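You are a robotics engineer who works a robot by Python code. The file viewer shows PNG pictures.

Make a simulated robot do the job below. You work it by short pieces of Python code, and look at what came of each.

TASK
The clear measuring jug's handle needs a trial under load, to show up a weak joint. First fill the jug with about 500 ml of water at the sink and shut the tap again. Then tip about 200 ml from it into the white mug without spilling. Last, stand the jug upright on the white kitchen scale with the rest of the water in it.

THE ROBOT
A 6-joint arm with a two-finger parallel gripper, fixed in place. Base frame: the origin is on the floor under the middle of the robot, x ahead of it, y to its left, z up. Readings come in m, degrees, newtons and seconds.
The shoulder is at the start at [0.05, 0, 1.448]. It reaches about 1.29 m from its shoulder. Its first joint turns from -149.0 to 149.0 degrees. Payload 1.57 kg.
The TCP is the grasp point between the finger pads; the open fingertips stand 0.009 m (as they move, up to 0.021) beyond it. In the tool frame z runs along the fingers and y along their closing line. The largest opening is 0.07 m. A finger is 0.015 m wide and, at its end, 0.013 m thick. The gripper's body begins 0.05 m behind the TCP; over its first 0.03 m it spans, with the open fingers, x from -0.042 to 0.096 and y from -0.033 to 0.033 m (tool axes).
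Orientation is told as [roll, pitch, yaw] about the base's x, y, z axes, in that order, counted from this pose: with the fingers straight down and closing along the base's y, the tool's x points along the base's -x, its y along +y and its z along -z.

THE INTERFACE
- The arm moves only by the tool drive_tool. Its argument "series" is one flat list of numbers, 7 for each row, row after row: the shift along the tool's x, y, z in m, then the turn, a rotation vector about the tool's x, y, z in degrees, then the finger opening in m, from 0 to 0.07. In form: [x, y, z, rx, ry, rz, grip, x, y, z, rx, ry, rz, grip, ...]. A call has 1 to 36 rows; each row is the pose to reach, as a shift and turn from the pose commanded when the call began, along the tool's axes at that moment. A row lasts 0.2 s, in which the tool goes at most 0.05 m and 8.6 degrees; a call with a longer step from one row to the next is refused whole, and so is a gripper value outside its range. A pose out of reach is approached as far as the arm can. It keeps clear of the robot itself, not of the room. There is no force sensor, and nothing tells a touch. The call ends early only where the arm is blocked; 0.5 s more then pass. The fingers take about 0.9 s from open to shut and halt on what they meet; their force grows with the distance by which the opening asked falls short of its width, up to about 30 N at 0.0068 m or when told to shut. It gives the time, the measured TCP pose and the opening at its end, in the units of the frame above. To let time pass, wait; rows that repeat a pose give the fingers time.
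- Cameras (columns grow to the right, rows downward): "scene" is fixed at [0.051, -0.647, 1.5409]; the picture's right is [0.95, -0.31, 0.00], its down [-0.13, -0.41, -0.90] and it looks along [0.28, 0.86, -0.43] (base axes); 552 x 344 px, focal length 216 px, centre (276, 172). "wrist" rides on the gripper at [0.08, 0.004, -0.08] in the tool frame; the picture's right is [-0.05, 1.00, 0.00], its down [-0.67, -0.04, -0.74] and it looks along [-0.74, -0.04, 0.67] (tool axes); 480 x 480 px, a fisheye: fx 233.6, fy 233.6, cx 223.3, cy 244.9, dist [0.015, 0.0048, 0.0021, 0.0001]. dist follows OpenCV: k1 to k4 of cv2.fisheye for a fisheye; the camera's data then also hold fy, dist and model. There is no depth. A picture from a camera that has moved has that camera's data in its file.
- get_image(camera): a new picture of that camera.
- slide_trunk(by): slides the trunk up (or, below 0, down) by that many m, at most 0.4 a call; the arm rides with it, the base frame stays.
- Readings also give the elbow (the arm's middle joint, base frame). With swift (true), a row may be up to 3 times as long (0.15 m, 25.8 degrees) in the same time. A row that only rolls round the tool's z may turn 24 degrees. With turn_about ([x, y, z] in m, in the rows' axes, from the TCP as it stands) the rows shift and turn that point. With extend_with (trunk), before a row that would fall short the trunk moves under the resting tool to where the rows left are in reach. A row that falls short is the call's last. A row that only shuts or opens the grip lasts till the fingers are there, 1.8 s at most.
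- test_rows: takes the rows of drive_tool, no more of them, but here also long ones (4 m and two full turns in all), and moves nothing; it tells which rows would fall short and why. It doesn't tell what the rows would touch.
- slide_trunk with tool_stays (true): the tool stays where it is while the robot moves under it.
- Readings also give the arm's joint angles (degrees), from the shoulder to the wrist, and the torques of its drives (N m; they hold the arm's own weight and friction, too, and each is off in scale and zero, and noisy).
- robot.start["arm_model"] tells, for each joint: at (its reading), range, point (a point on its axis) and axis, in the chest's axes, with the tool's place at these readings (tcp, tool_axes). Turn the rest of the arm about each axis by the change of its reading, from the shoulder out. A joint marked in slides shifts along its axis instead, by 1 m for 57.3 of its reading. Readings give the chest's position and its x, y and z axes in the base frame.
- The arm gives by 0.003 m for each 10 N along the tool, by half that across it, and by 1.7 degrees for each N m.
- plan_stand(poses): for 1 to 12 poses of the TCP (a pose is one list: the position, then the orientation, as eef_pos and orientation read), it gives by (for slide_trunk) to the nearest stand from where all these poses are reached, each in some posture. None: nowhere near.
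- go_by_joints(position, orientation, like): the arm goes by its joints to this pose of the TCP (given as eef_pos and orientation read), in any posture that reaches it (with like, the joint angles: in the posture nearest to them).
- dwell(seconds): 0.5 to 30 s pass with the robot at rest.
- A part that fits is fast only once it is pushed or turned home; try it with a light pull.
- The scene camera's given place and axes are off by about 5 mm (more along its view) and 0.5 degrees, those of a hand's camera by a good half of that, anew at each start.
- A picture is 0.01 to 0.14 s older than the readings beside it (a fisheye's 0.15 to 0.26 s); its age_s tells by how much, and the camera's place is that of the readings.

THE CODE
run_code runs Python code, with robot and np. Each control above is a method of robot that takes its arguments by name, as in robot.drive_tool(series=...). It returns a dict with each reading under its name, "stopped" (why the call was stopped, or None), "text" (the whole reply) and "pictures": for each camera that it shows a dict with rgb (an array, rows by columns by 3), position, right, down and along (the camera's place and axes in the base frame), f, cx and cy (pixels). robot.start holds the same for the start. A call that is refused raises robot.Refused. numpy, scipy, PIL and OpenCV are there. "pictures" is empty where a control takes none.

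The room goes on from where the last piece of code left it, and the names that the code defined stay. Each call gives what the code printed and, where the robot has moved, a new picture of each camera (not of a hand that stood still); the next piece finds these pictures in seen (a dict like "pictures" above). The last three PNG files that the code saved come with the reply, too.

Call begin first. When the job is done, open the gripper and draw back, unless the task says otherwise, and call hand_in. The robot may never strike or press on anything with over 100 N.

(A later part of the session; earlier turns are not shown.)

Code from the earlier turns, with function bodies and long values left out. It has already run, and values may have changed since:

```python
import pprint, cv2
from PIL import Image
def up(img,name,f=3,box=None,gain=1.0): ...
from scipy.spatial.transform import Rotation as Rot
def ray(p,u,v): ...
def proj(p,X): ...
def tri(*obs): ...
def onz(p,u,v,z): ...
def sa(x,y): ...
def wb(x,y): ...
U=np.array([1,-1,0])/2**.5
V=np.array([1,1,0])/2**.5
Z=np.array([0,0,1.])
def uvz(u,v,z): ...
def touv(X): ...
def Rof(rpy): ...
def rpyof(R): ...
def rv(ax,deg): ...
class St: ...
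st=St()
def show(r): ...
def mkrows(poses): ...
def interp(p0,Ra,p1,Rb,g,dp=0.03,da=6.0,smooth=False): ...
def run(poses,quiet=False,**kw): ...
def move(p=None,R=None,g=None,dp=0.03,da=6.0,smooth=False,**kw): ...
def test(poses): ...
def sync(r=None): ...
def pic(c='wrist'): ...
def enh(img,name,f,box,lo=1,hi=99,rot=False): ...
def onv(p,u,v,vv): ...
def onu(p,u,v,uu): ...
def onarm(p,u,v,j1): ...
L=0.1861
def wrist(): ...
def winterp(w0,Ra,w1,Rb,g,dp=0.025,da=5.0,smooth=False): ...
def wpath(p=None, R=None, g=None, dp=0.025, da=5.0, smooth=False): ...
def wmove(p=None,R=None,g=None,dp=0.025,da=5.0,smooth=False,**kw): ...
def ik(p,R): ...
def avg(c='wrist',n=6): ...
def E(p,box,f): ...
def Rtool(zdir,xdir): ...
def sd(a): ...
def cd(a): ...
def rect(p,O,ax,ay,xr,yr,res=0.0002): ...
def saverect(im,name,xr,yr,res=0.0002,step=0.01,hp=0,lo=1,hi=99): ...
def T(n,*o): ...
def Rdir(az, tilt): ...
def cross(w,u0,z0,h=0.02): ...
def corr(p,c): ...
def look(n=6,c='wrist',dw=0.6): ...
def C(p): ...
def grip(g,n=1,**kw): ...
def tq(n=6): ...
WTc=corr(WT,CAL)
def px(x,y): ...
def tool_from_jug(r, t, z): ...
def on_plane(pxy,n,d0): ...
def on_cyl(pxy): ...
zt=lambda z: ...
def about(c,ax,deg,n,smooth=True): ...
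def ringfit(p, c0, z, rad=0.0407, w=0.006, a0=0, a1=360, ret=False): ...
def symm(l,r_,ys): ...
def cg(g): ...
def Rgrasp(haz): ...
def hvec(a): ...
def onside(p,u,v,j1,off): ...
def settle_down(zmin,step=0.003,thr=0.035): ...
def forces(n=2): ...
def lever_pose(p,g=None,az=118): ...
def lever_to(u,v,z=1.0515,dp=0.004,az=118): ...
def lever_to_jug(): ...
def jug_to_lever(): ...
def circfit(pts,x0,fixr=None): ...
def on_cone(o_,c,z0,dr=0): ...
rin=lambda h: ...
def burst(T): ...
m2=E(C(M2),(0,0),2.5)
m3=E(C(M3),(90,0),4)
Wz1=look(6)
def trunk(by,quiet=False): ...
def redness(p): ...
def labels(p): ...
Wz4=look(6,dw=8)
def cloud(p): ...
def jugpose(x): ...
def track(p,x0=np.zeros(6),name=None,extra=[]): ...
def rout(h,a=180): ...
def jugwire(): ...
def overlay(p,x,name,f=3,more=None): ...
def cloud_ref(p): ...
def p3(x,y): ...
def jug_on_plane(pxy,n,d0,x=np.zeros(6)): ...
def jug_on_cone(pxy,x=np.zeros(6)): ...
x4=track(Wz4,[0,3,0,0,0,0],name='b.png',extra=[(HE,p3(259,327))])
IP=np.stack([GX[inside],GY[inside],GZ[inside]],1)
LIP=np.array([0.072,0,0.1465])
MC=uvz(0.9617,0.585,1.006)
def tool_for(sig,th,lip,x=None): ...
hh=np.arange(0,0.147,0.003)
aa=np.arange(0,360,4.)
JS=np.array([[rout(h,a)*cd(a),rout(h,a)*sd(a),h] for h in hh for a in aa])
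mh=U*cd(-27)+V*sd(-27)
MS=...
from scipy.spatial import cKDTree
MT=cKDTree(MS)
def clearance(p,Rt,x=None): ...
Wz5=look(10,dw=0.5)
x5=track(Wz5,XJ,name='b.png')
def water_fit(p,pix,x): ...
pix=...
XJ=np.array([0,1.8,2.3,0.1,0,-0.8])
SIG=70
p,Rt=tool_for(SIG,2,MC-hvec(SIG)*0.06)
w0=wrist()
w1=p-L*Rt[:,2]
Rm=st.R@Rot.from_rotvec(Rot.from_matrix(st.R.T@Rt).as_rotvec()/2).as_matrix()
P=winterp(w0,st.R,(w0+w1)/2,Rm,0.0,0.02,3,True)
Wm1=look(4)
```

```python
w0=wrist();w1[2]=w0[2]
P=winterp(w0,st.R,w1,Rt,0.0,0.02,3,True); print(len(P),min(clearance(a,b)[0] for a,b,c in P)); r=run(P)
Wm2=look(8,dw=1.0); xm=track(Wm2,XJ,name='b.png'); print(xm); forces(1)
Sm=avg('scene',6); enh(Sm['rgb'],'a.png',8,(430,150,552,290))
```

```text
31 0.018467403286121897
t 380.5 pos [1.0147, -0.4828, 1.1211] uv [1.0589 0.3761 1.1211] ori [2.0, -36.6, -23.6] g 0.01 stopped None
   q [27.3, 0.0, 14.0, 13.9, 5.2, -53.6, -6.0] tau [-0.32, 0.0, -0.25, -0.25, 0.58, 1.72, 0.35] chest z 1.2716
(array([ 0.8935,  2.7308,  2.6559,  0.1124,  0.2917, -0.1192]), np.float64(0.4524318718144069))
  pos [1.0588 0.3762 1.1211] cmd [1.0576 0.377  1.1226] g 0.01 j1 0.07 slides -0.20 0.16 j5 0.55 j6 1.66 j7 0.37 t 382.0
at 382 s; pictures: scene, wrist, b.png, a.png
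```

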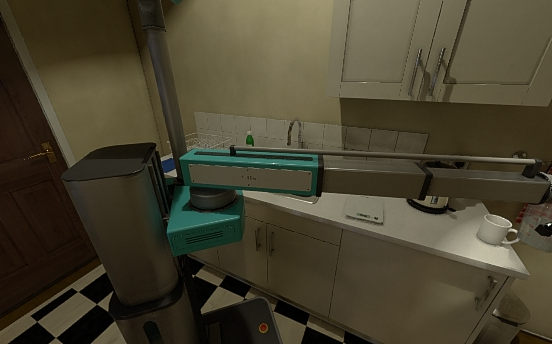

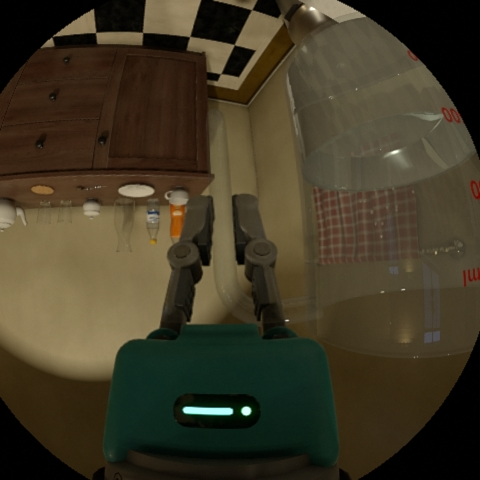

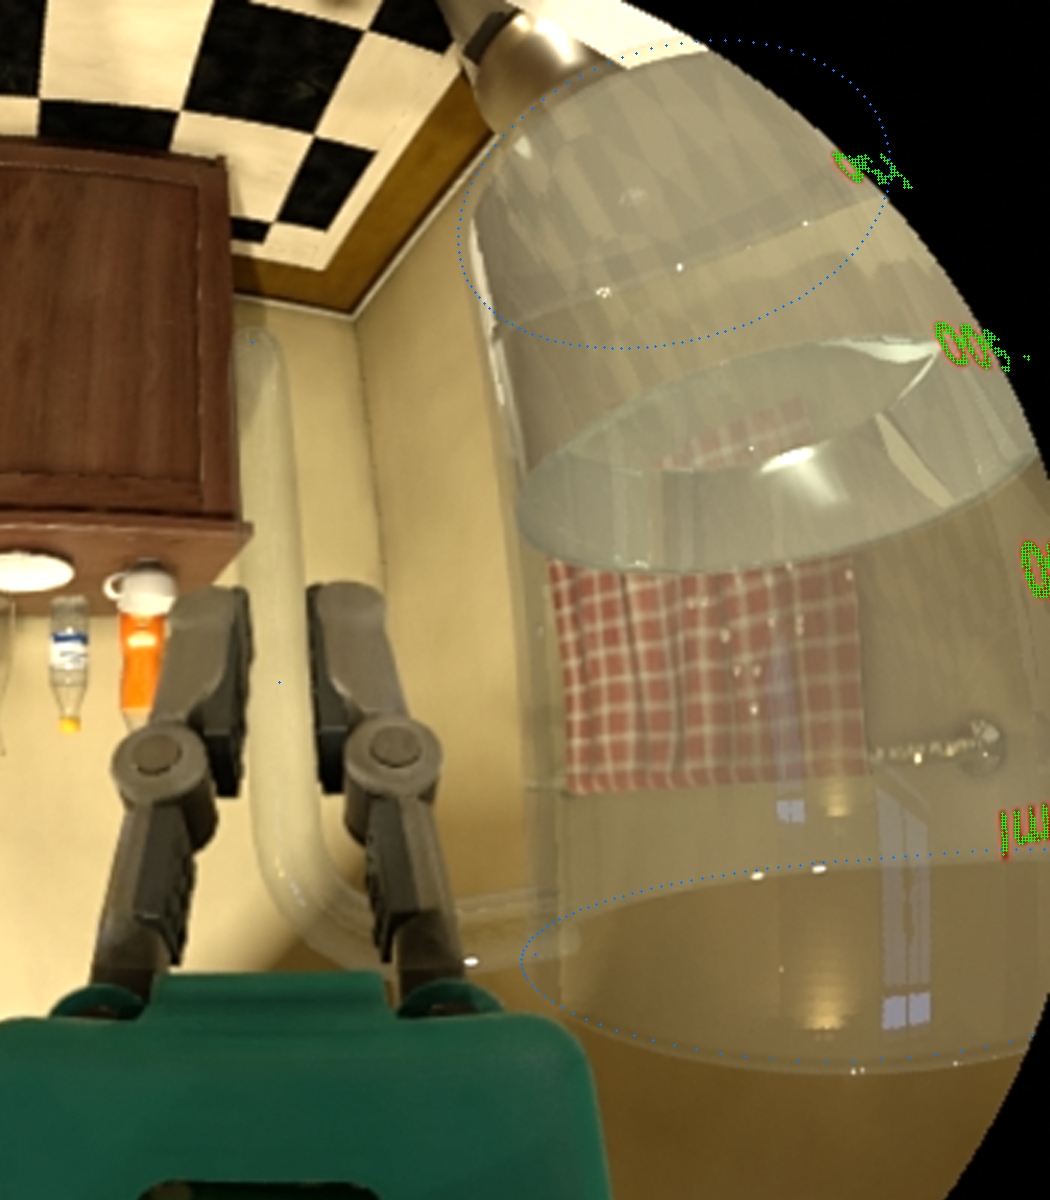

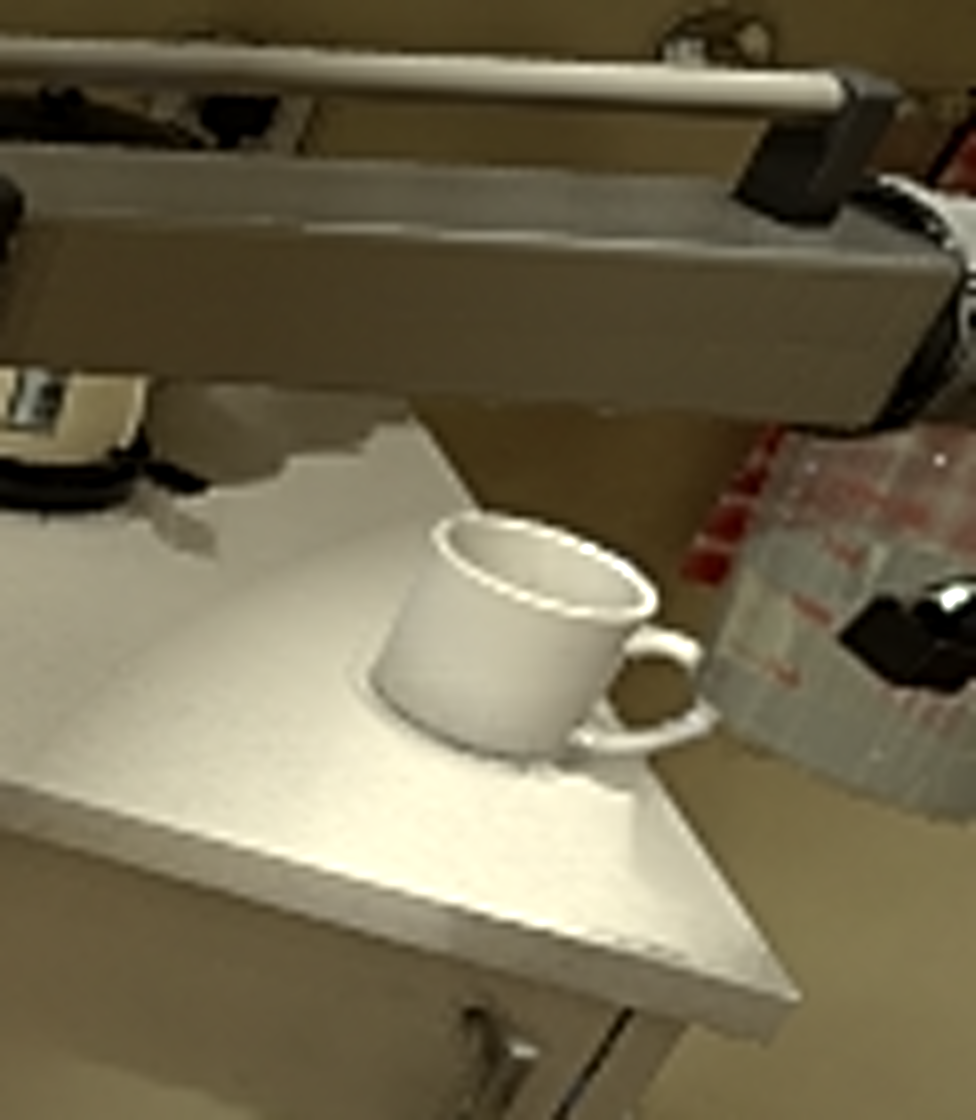

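```python
mh=U*cd(-32)+V*sd(-32)
MS=np.array([MC+0.04*hvec(a)-Z*dz for a in range(0,360,4) for dz in np.arange(0,0.09,0.004)]+[MC+0.0365*hvec(a) for a in range(0,360,4)]+[MC+mh*r_+np.cross(Z,mh)*w_+Z*dz for r_,dz in [(0.045,-0.008),(0.055,-0.006),(0.065,-0.009),(0.074,-0.017),(0.08,-0.03)] for w_ in (-0.008,0,0.008)])
MT=cKDTree(MS)
XJ=np.array([0.5,2.3,2.6,0.1,0.2,-0.4])
def jug_state(p=None,R=None,x=None):
    p=st.p if p is None else p; R=st.R if R is None else R
    Rj,t=jugpose(XJ if x is None else x); Rw=R@Rj; lip=p+R@(Rj@LIP+t)
    return dict(tilt=np.degrees(np.arctan2(-Rw[2,0],Rw[2,2])),side=np.degrees(np.arcsin(Rw[2,1])),sig=np.degrees(np.arctan2(-Rw[0,1],Rw[1,1])),lip=lip)
def pour_path(sig1,th1,lipxy,n,smooth=True):
    s0=jug_state(); wz=wrist()[2]; out=[]
    p0,R0_=tool_for(s0['sig'],s0['tilt'],s0['lip']); dR=Rot.from_matrix(st.R@R0_.T).as_rotvec()
    for i in range(1,n+1):
        t=i/n
        if smooth: t=.5-.5*np.cos(np.pi*t)
        lip=s0['lip']+(lipxy-s0['lip'])*t
        p,R=tool_for(s0['sig']+(sig1-s0['sig'])*t,s0['tilt']+(th1-s0['tilt'])*t,lip)
        Q=Rot.from_rotvec(dR*(1-t)).as_matrix(); R=Q@R; p=lip+Q@(p-lip)
        p=p+Z*(wz-(p-L*R[:,2])[2]); out.append((p,R,0.0))
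    return out
def rep(p=None,R=None,x=None):
    s_=jug_state(p,R,x); d=s_['lip']-MC
    print('tilt %.1f side %.1f sig %.1f lip along %.1f across %.1f up %.1f'%(s_['tilt'],s_['side'],s_['sig'],d@hvec(SIG)*1e3,d@hvec(SIG+90)*1e3,d[2]*1e3),'clear',np.round(clearance(st.p if p is None else p,st.R if R is None else R,x),3))
SIG=63; rep()
P=pour_path(SIG,40,MC-hvec(SIG)*0.012,30); print([round(clearance(a,b)[0],3) for a,b,c in P[::3]]); test(P)
r=run(P)
Wm3=look(8,dw=1.0); xm=track(Wm3,XJ,name='b.png'); print(xm); forces(1); rep(); rep(Wm3['tcp'],Wm3['R'],xm[0])
def scene_pic(name,x=None,n=6):
    Sm=avg('scene',n); box=(455,165,552,265); f=10
    im=cv2.resize(np.clip(Sm['rgb'][box[1]:box[3],box[0]:box[2]]*1.3,0,255).astype(np.uint8),None,fx=f,fy=f,interpolation=cv2.INTER_CUBIC)
    Rj,t=jugpose(XJ if x is None else x); R=Rof(st.last['orientation']); Pw=(jugwire()@Rj.T+t)@R.T+np.array(st.last['eef_pos'])
    im2=im.copy()
    for Pp,col in ((Pw,(0,120,255)),(np.array([MC+0.04*hvec(a) for a in range(0,360,10)]),(255,0,0))):
        for a,b in proj(Sm,Pp): cv2.circle(im2,(int((a+.5-box[0])*f),int((b+.5-box[1])*f)),2,col,-1)
    Image.fromarray(im2).save(name); return Sm
Sm3=scene_pic('a.png',xm[0])
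```

```text
tilt 2.5 side 0.5 sig 70.3 lip along -59.2 across -6.6 up 159.9 clear [0.042 1.021]
[np.float64(0.042), np.float64(0.042), np.float64(0.042), np.float64(0.044), np.float64(0.047), np.float64(0.049), np.float64(0.05), np.float64(0.05), np.float64(0.049), np.float64(0.048)]
every row is in reach
t 388.4 pos [1.0128, -0.4208, 1.1549] uv [1.0137 0.4186 1.1549] ori [-42.8, -31.2, -4.7] g 0.0097 stopped None
   q [17.7, 0.0, 13.4, 13.3, -42.7, -58.4, 12.2] tau [0.24, -0.02, -0.09, 0.02, -0.79, 1.2, 0.16] chest z 1.2719
(array([ 0.2216,  1.761 ,  3.2463, -0.2212,  0.1967, -0.2501]), np.float64(0.39705626780138914))
  pos [1.0138 0.4185 1.1549] cmd [1.0144 0.4204 1.1556] g 0.0097 j1 -0.02 slides -0.36 0.25 j5 -0.84 j6 1.19 j7 0.18 t 390.0
tilt 40.0 side -0.0 sig 63.0 lip along -12.0 across -0.0 up 80.7 clear [0.048 0.989]
tilt 38.9 side 0.3 sig 63.8 lip along -12.6 across 3.9 up 83.5 clear [0.049 0.99 ]
at 390 s; pictures: scene, wrist, b.png, a.png
```

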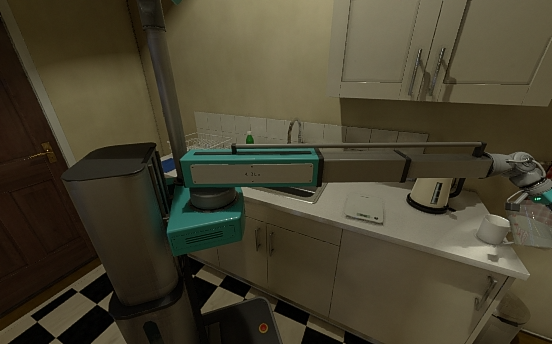

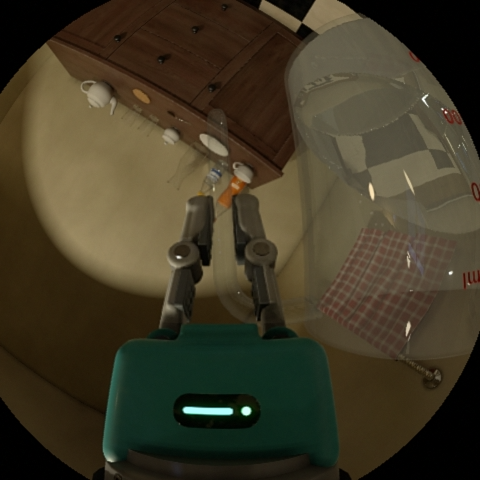

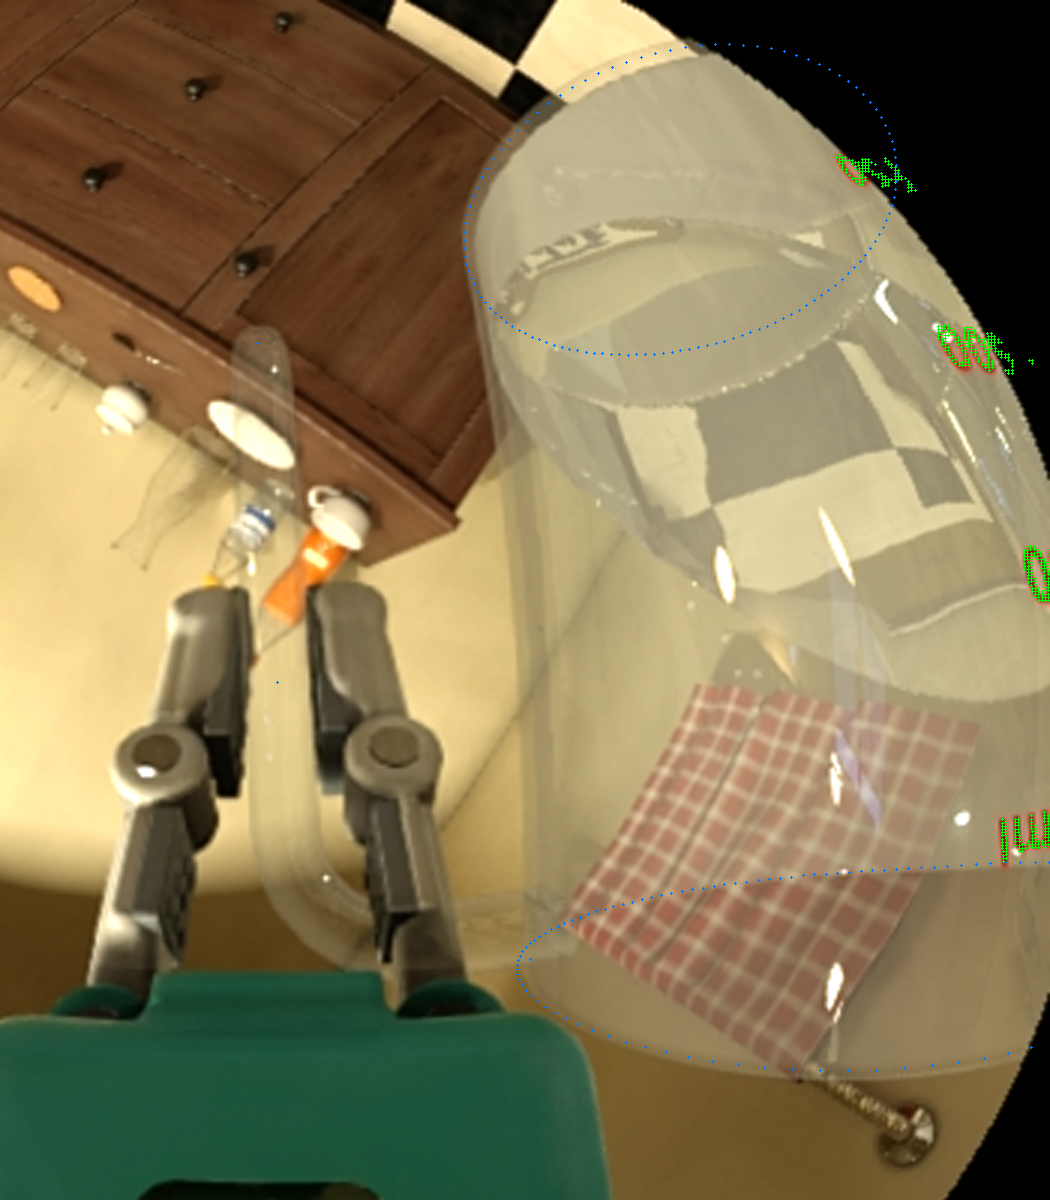

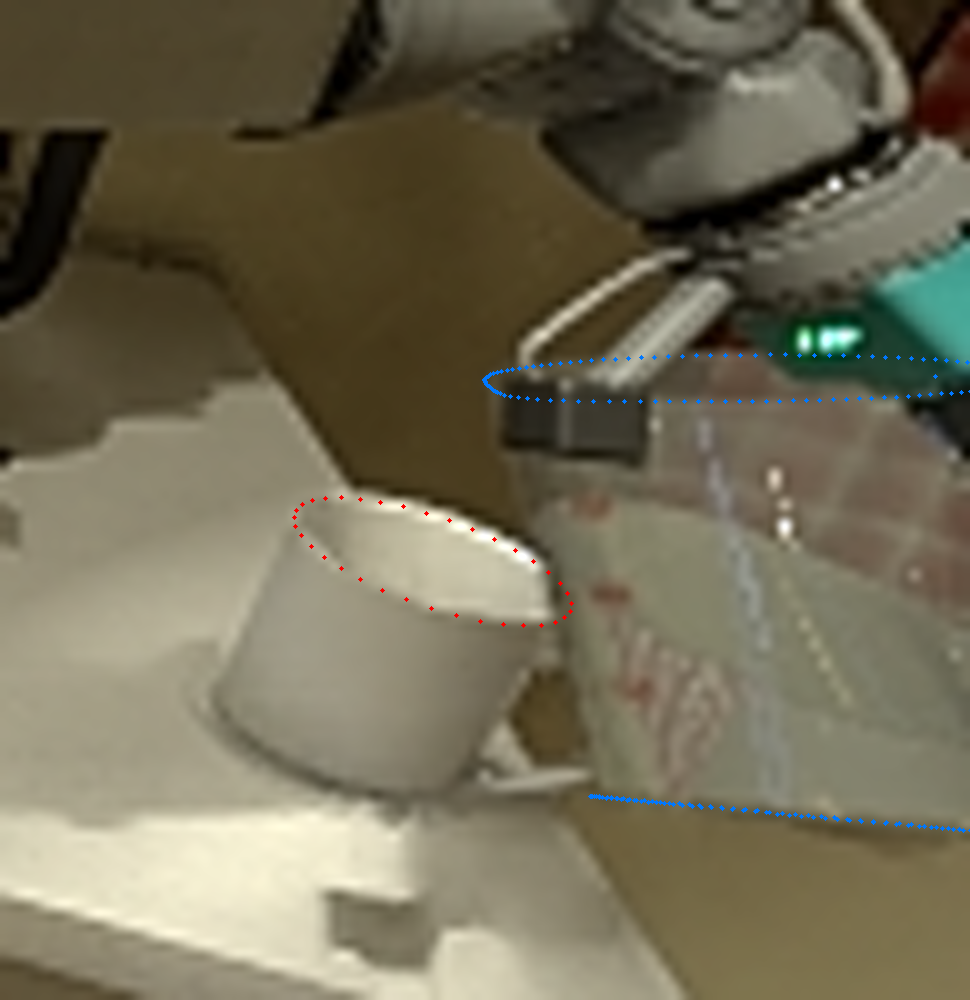

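```python
XJ=np.array([0.3,1.7,3.2,-0.2,0.2,-0.3])
r=trunk(1.226-wrist()[2])
LP=MC-hvec(SIG)*0.009-hvec(SIG+90)*0.001
P=pour_path(SIG,46.5,LP,10); print([round(clearance(a,b)[0],3) for a,b,c in P[::3]])
r=run(P)
Wm4=look(8,dw=1.0); xm=track(Wm4,XJ,name='b.png'); print(xm); forces(1); rep(); rep(Wm4['tcp'],Wm4['R'],xm[0])
Sm4=scene_pic('a.png',xm[0])
R_,t_=jugpose(xm[0]); n_=R_.T@(Wm4['R'].T@Z)
def level_for(vol,n): return np.sort(IP@n)[int(vol/1.008*1000)]
def wcurve(vol,p,x):
    R,t=jugpose(x); n=R.T@(p['R'].T@Z); d=level_for(vol,n); a=np.arange(0,360,3.)
    k=n[0]*cd(a)+n[1]*sd(a); h=(d-0.0478*k)/(n[2]+0.053*k)
    P=np.stack([rin(h)*cd(a),rin(h)*sd(a),h],1); P=P[(h>0.003)&(h<0.15)]
    return proj(WTc,P@R.T+t)
overlay(Wm4,xm[0],'b.png',more=wcurve(495,Wm4,xm[0]))
```

```text
t 390.9 pos [1.015, -0.4212, 1.1084] uv [1.0155 0.4199 1.1084] ori [-43.5, -31.0, -4.4] g 0.0097 stopped None
   q [17.6, 0.0, 13.4, 13.4, -43.3, -58.5, 12.2] tau [-0.26, -0.01, -0.29, -0.17, -0.81, 1.1, 0.13] chest z 1.225
[np.float64(0.017), np.float64(0.016), np.float64(0.016), np.float64(0.016)]
t 393.3 pos [1.0197, -0.4102, 1.1217] uv [1.0111 0.431  1.1217] ori [-50.8, -28.7, -1.3] g 0.0097 stopped None
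   q [16.1, 0.0, 13.6, 13.5, -50.5, -60.5, 13.2] tau [-0.11, 0.03, 0.36, -0.18, -1.07, 0.9, 0.18] chest z 1.2265
(array([ 0.5633,  1.7867,  3.0121, -0.2215,  0.439 , -0.1952]), np.float64(0.38774609411584404))
  pos [1.0112 0.4308 1.1215] cmd [1.0116 0.4322 1.1224] g 0.0097 j1 -0.05 slides -0.08 -0.21 j5 -1.06 j6 0.98 j7 0.14 t 395.0
tilt 46.5 side -0.0 sig 63.0 lip along -9.0 across -1.0 up 30.1 clear [0.016 0.952]
tilt 46.2 side -0.1 sig 62.8 lip along -9.7 across -0.6 up 30.0 clear [0.016 0.951]
at 395 s; pictures: scene, wrist, a.png, b.png
```

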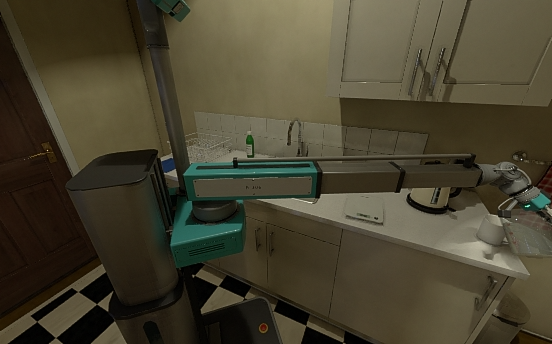

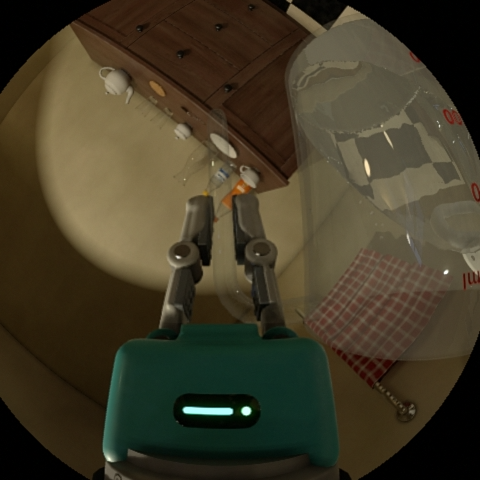

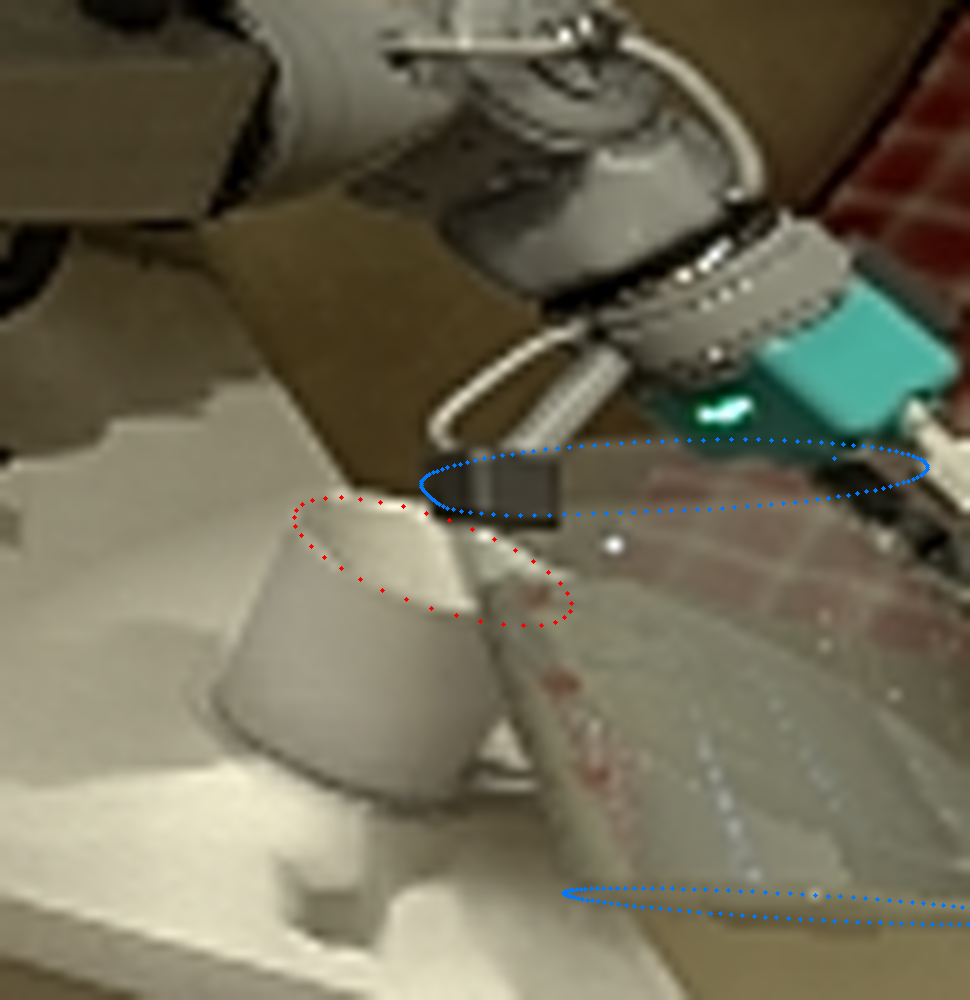

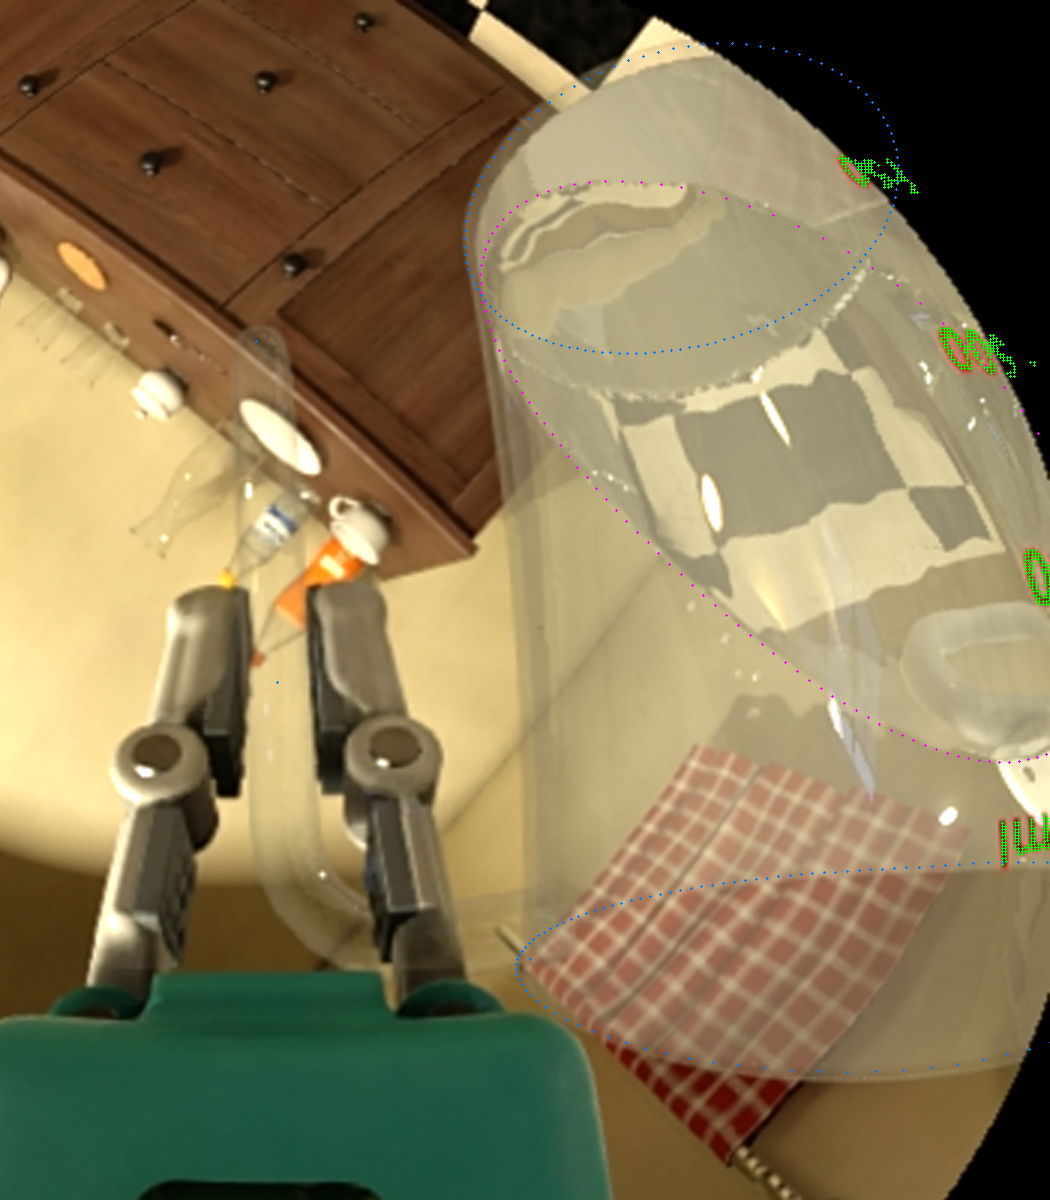

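```python
def pour(th,n,hold,back=46.5):
    r=run(pour_path(SIG,th,LP,n),quiet=True); t0=r['time']
    a=pic(); a['R']=Rof(r['orientation']); b=pic('scene'); rep(np.array(r['eef_pos']),Rof(r['orientation']))
    r=robot.dwell(seconds=hold); c=pic(); c['R']=Rof(r['orientation']); d=pic('scene')
    r=run(pour_path(SIG,back,LP,7),quiet=True); print('times',t0,r['time'])
    return a,b,c,d
def level_pic(p,x,name,vols=(250,300,350,400,450,500),f=4):
    im=cv2.resize(p['rgb'].astype(np.float32),None,fx=f,fy=f,interpolation=cv2.INTER_CUBIC)[0:330*f,270*f:]
    lo,hi=np.percentile(im[30*f:280*f,30*f:150*f],[0.5,99.5]); im=np.ascontiguousarray(np.clip((im-lo)/(hi-lo)*255,0,255).astype(np.uint8))
    cols=[(255,0,0),(0,160,0),(0,0,255),(255,0,255),(255,128,0),(0,200,200)]
    for k,(v,col) in enumerate(zip(vols,cols)):
        for a,b in wcurve(v,p,x)[::2]: cv2.circle(im,(int((a+.5-270)*f),int((b+.5)*f)),2,col,-1)
        cv2.putText(im,str(v),(10+60*k,1300),0,0.7,col,2)
    Image.fromarray(im).save(name)
A1=pour(57,18,1.0)
Wp1=look(10,dw=3.0); xp=track(Wp1,XJ); print(xp); forces(1)
level_pic(Wp1,xp[0],'a.png')
level_pic(A1[2],xp[0],'b.png')
enh(np.concatenate([A1[1]['rgb'][190:265,465:545],A1[3]['rgb'][190:265,465:545]],1),'c.png',9,(0,0,160,75))
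```

```text
tilt 56.4 side 0.0 sig 63.1 lip along -7.9 across -0.6 up 26.1 clear [0.019 0.97 ]
times 399.0 402.7
(array([ 1.3173,  2.3292,  2.4477, -0.1611,  0.8515,  0.2299]), np.float64(0.40268548991601966))
  pos [1.0116 0.4298 1.1217] cmd [1.0116 0.4322 1.1224] g 0.0097 j1 -0.01 slides 0.22 0.21 j5 -1.01 j6 0.90 j7 0.12 t 406.4
at 406 s; pictures: scene, wrist, a.png, b.png, c.png
```

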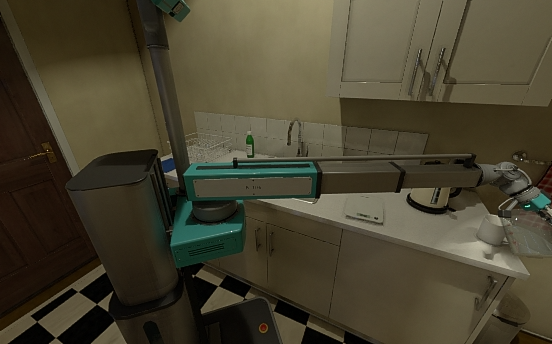

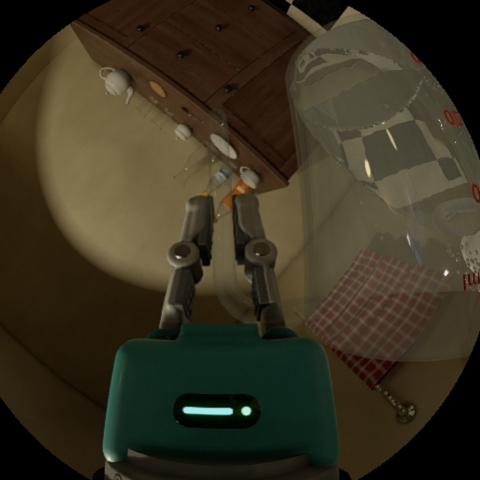

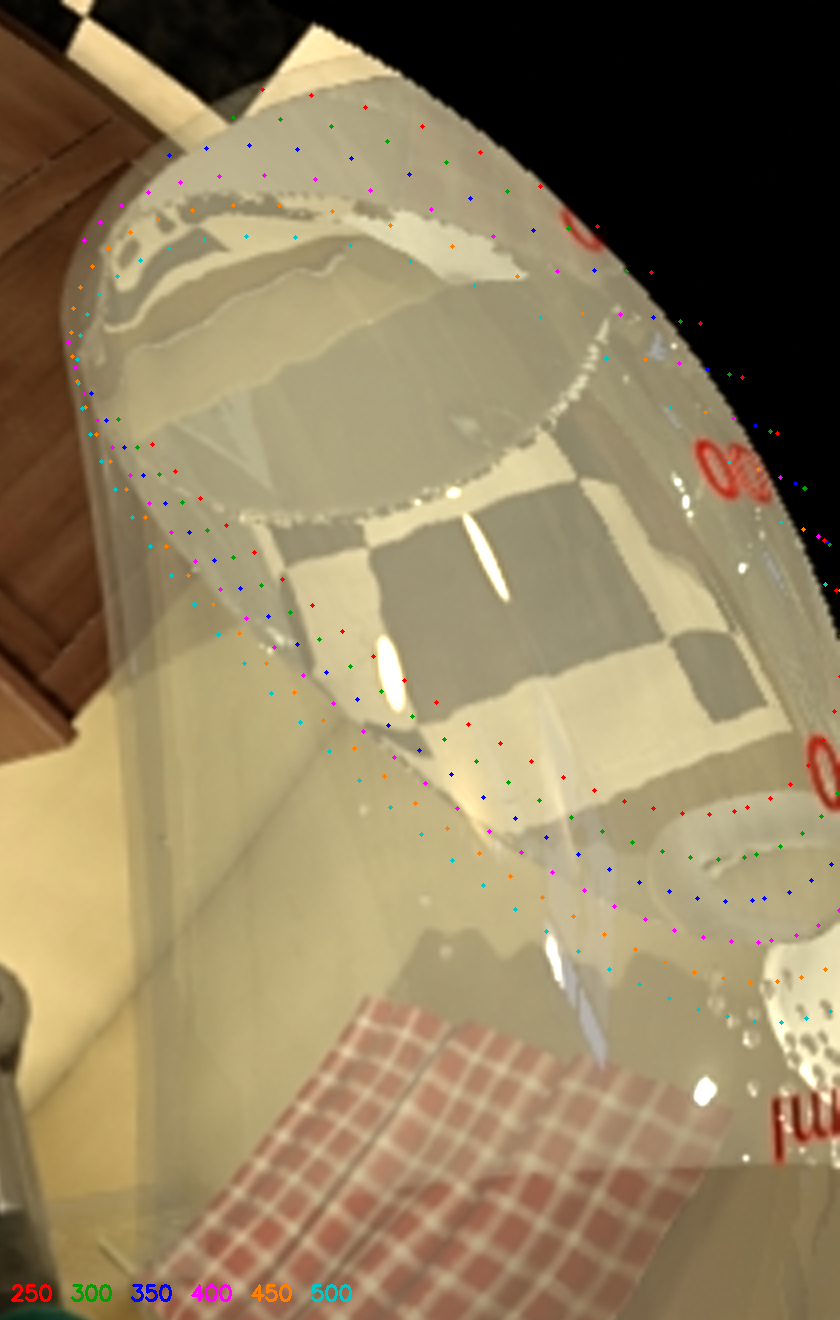

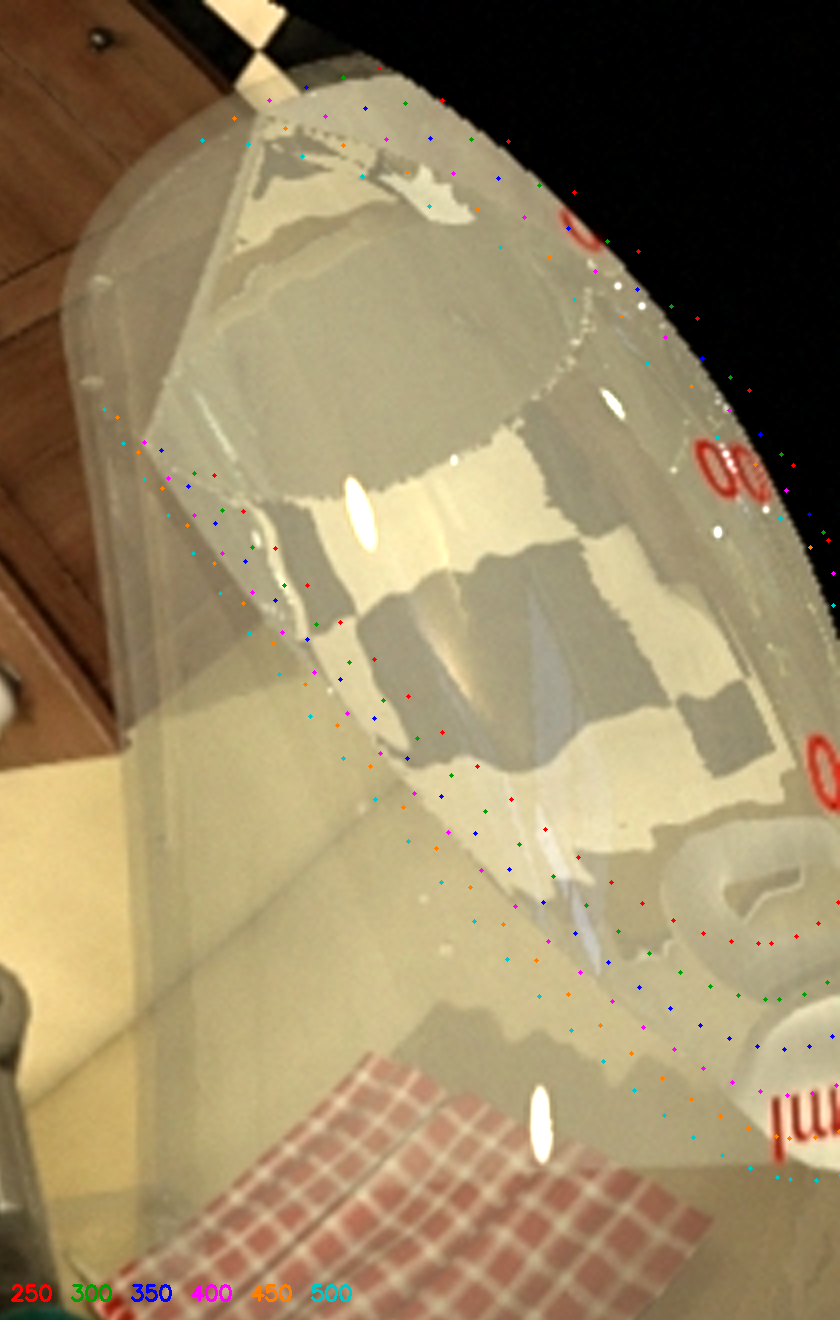

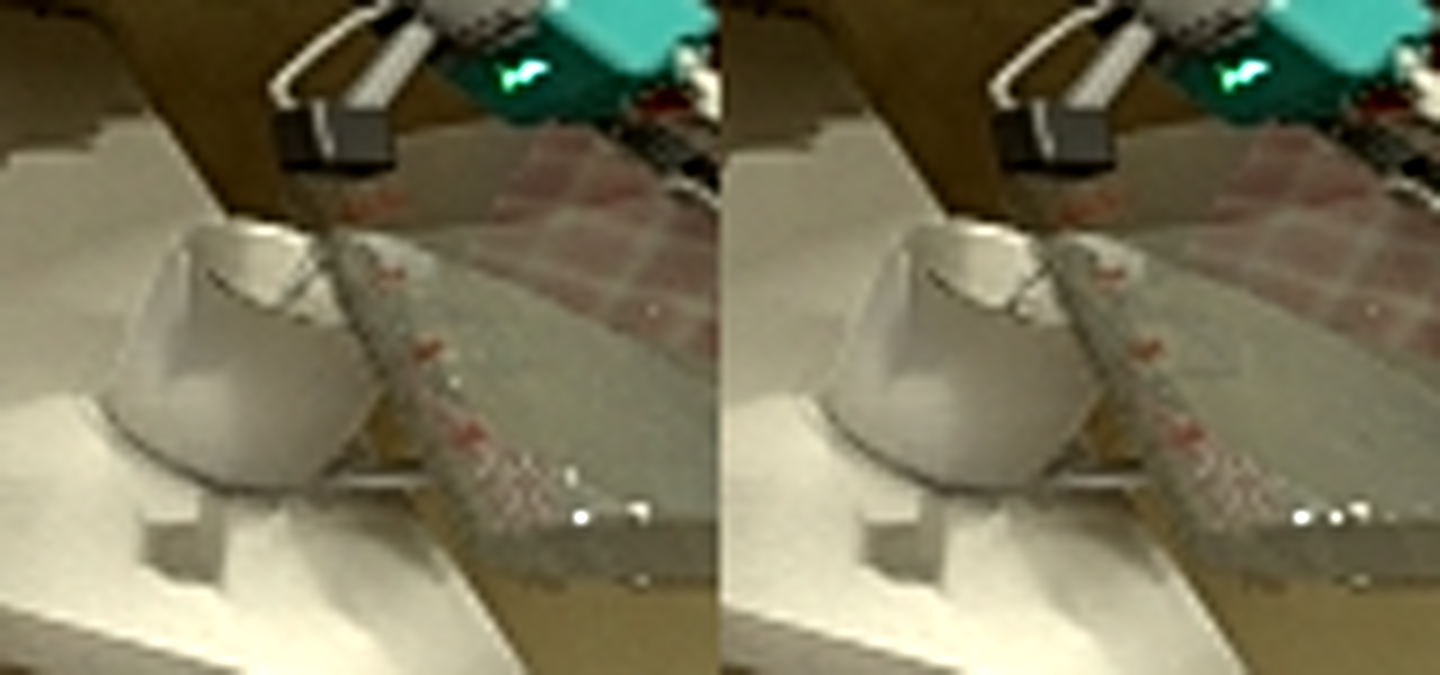

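```python
A2=pour(61,20,1.0)
Wp2=look(10,dw=4.0); xp2=track(Wp2,XJ); print(xp2); forces(1)
level_pic(Wp2,xp2[0],'a.png')
level_pic(A2[2],xp2[0],'b.png')
enh(np.concatenate([A2[1]['rgb'][190:265,465:545],A2[3]['rgb'][190:265,465:545]],1),'c.png',9,(0,0,160,75))
```

```text
tilt 60.8 side -0.1 sig 63.0 lip along -9.6 across -0.7 up 23.9 clear [0.021 0.978]
times 411.3 415.0
(array([ 0.6361,  1.6012,  2.8279, -0.2638,  0.6479, -0.1828]), np.float64(0.4098650626882376))
  pos [1.0112 0.4318 1.1214] cmd [1.0116 0.4322 1.1224] g 0.0097 j1 -0.03 slides -0.03 -0.25 j5 -0.95 j6 0.82 j7 0.09 t 419.7
at 420 s; pictures: scene, wrist, a.png, b.png, c.png
```

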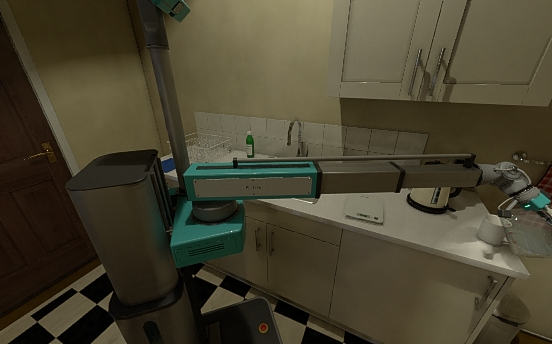

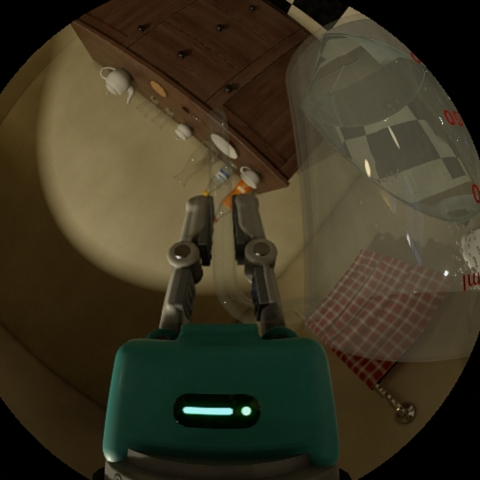

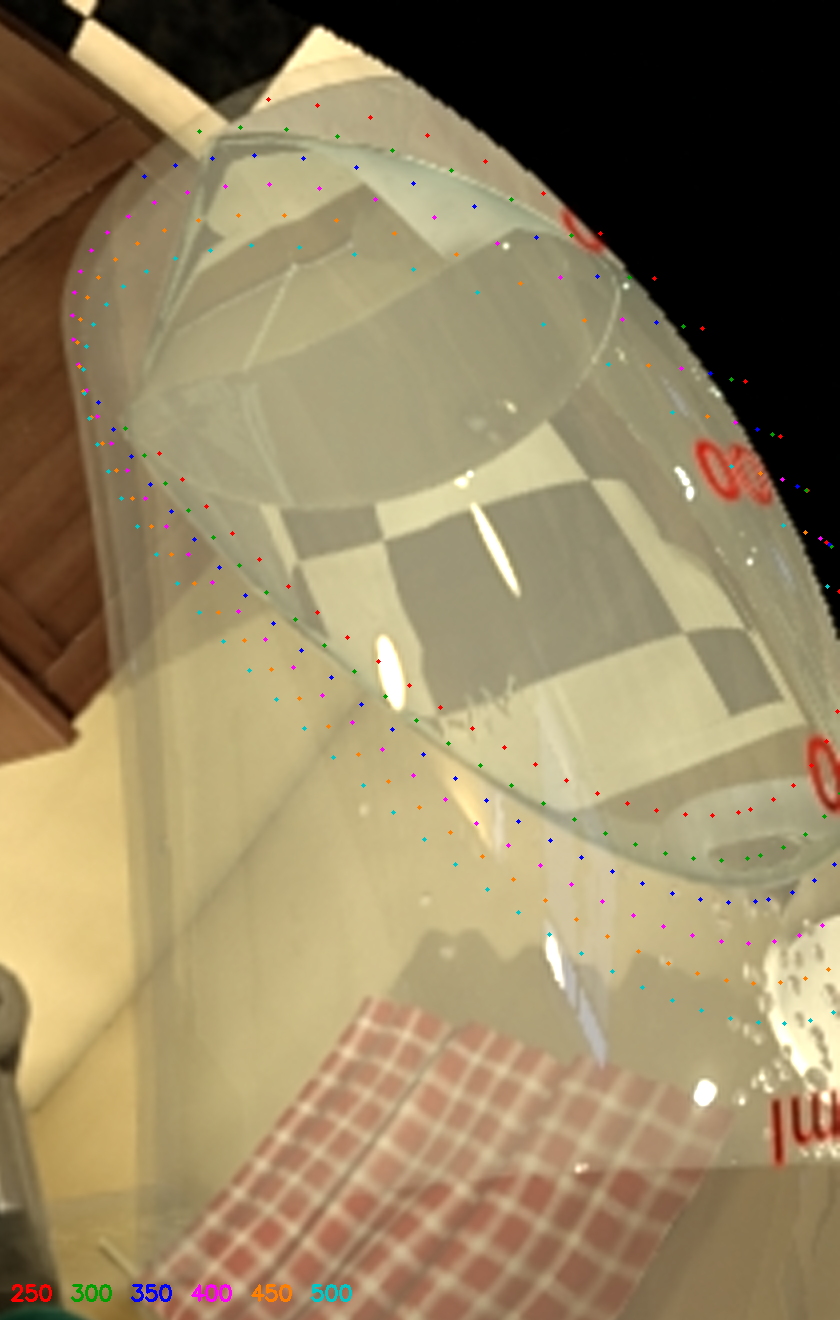

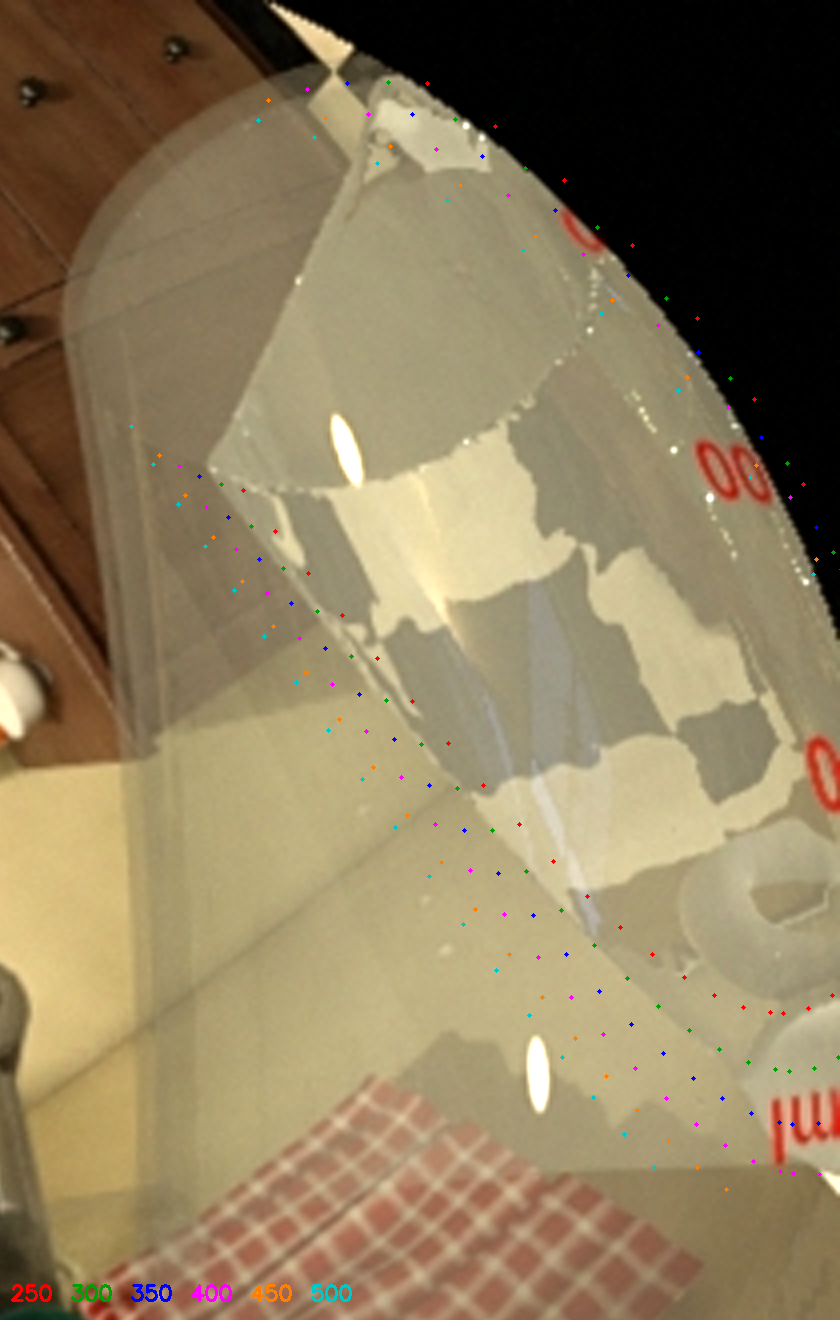

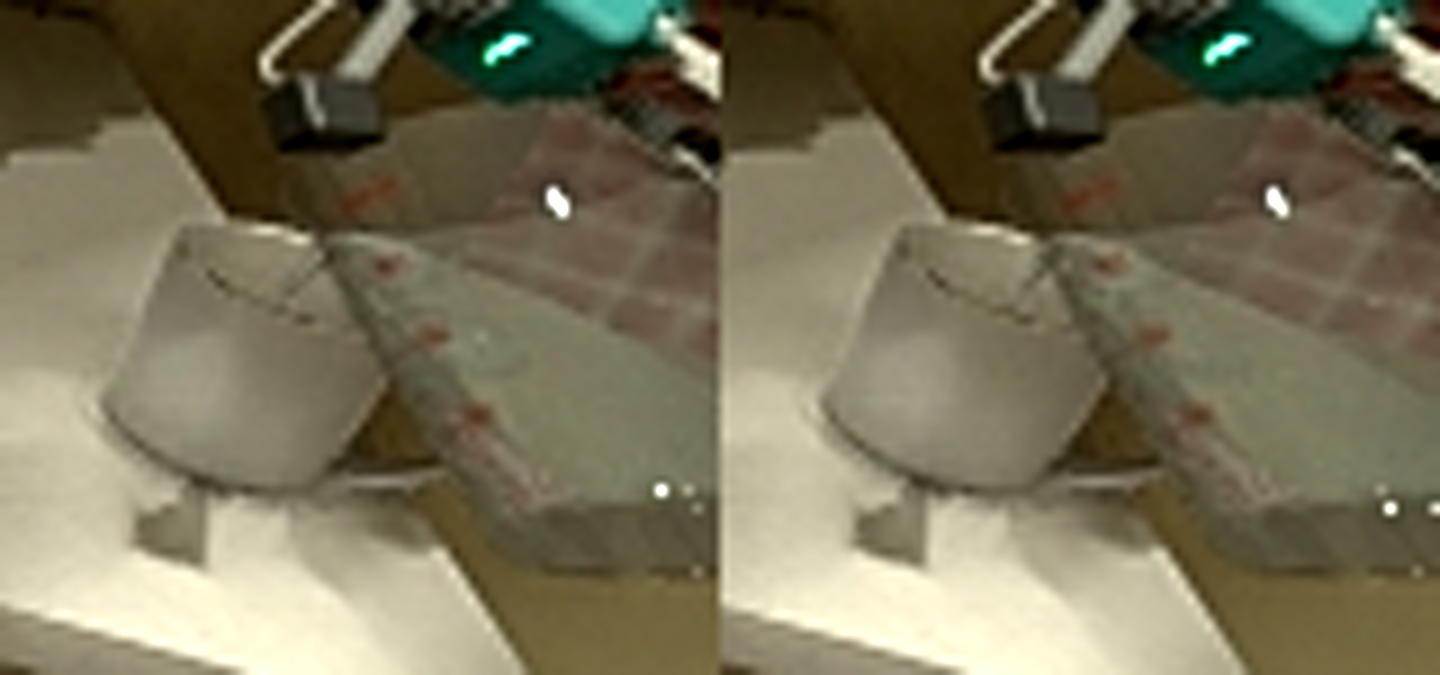

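```python
r=trunk(1.285-wrist()[2])
P=pour_path(SIG,0,LP,26); print([round(clearance(a,b)[0],3) for a,b,c in P[::3]])
r=run(P)
Wu=look(12,dw=4.0); xu=track(Wu,XJ); print(xu); forces(2)
level_pic(Wu,xu[0],'a.png',vols=(250,275,300,325,350))
enh(Wu['rgb'],'b.png',6,(275,20,480,200))
```

```text
t 420.9 pos [1.0204, -0.411, 1.1816] uv [1.0122 0.4309 1.1816] ori [-50.9, -28.5, -1.4] g 0.0097 stopped None
   q [16.1, 0.0, 13.6, 13.6, -50.7, -60.8, 13.1] tau [-0.26, 0.02, -0.26, -0.08, -1.01, 0.85, 0.13] chest z 1.2843
[np.float64(0.061), np.float64(0.059), np.float64(0.055), np.float64(0.049), np.float64(0.039), np.float64(0.027), np.float64(0.021), np.float64(0.028), np.float64(0.034)]
t 426.5 pos [1.0129, -0.4233, 1.1368] uv [1.0155 0.4169 1.1368] ori [4.1, -37.1, -33.1] g 0.0097 stopped None
   q [23.4, 0.0, 13.2, 13.1, -2.1, -52.7, 9.0] tau [0.25, 0.01, 0.13, 0.1, 0.33, 1.5, 0.24] chest z 1.2842
(array([ 0.299 ,  1.4938,  3.0696, -0.4327,  0.5988, -0.6568]), np.float64(0.4729960253109876))
  pos [1.0155 0.4169 1.1367] cmd [1.0163 0.4176 1.1366] g 0.0097 j1 0.04 slides -0.04 0.04 j5 0.27 j6 1.61 j7 0.28 t 431.5
at 431 s; pictures: scene, wrist, a.png, b.png
```

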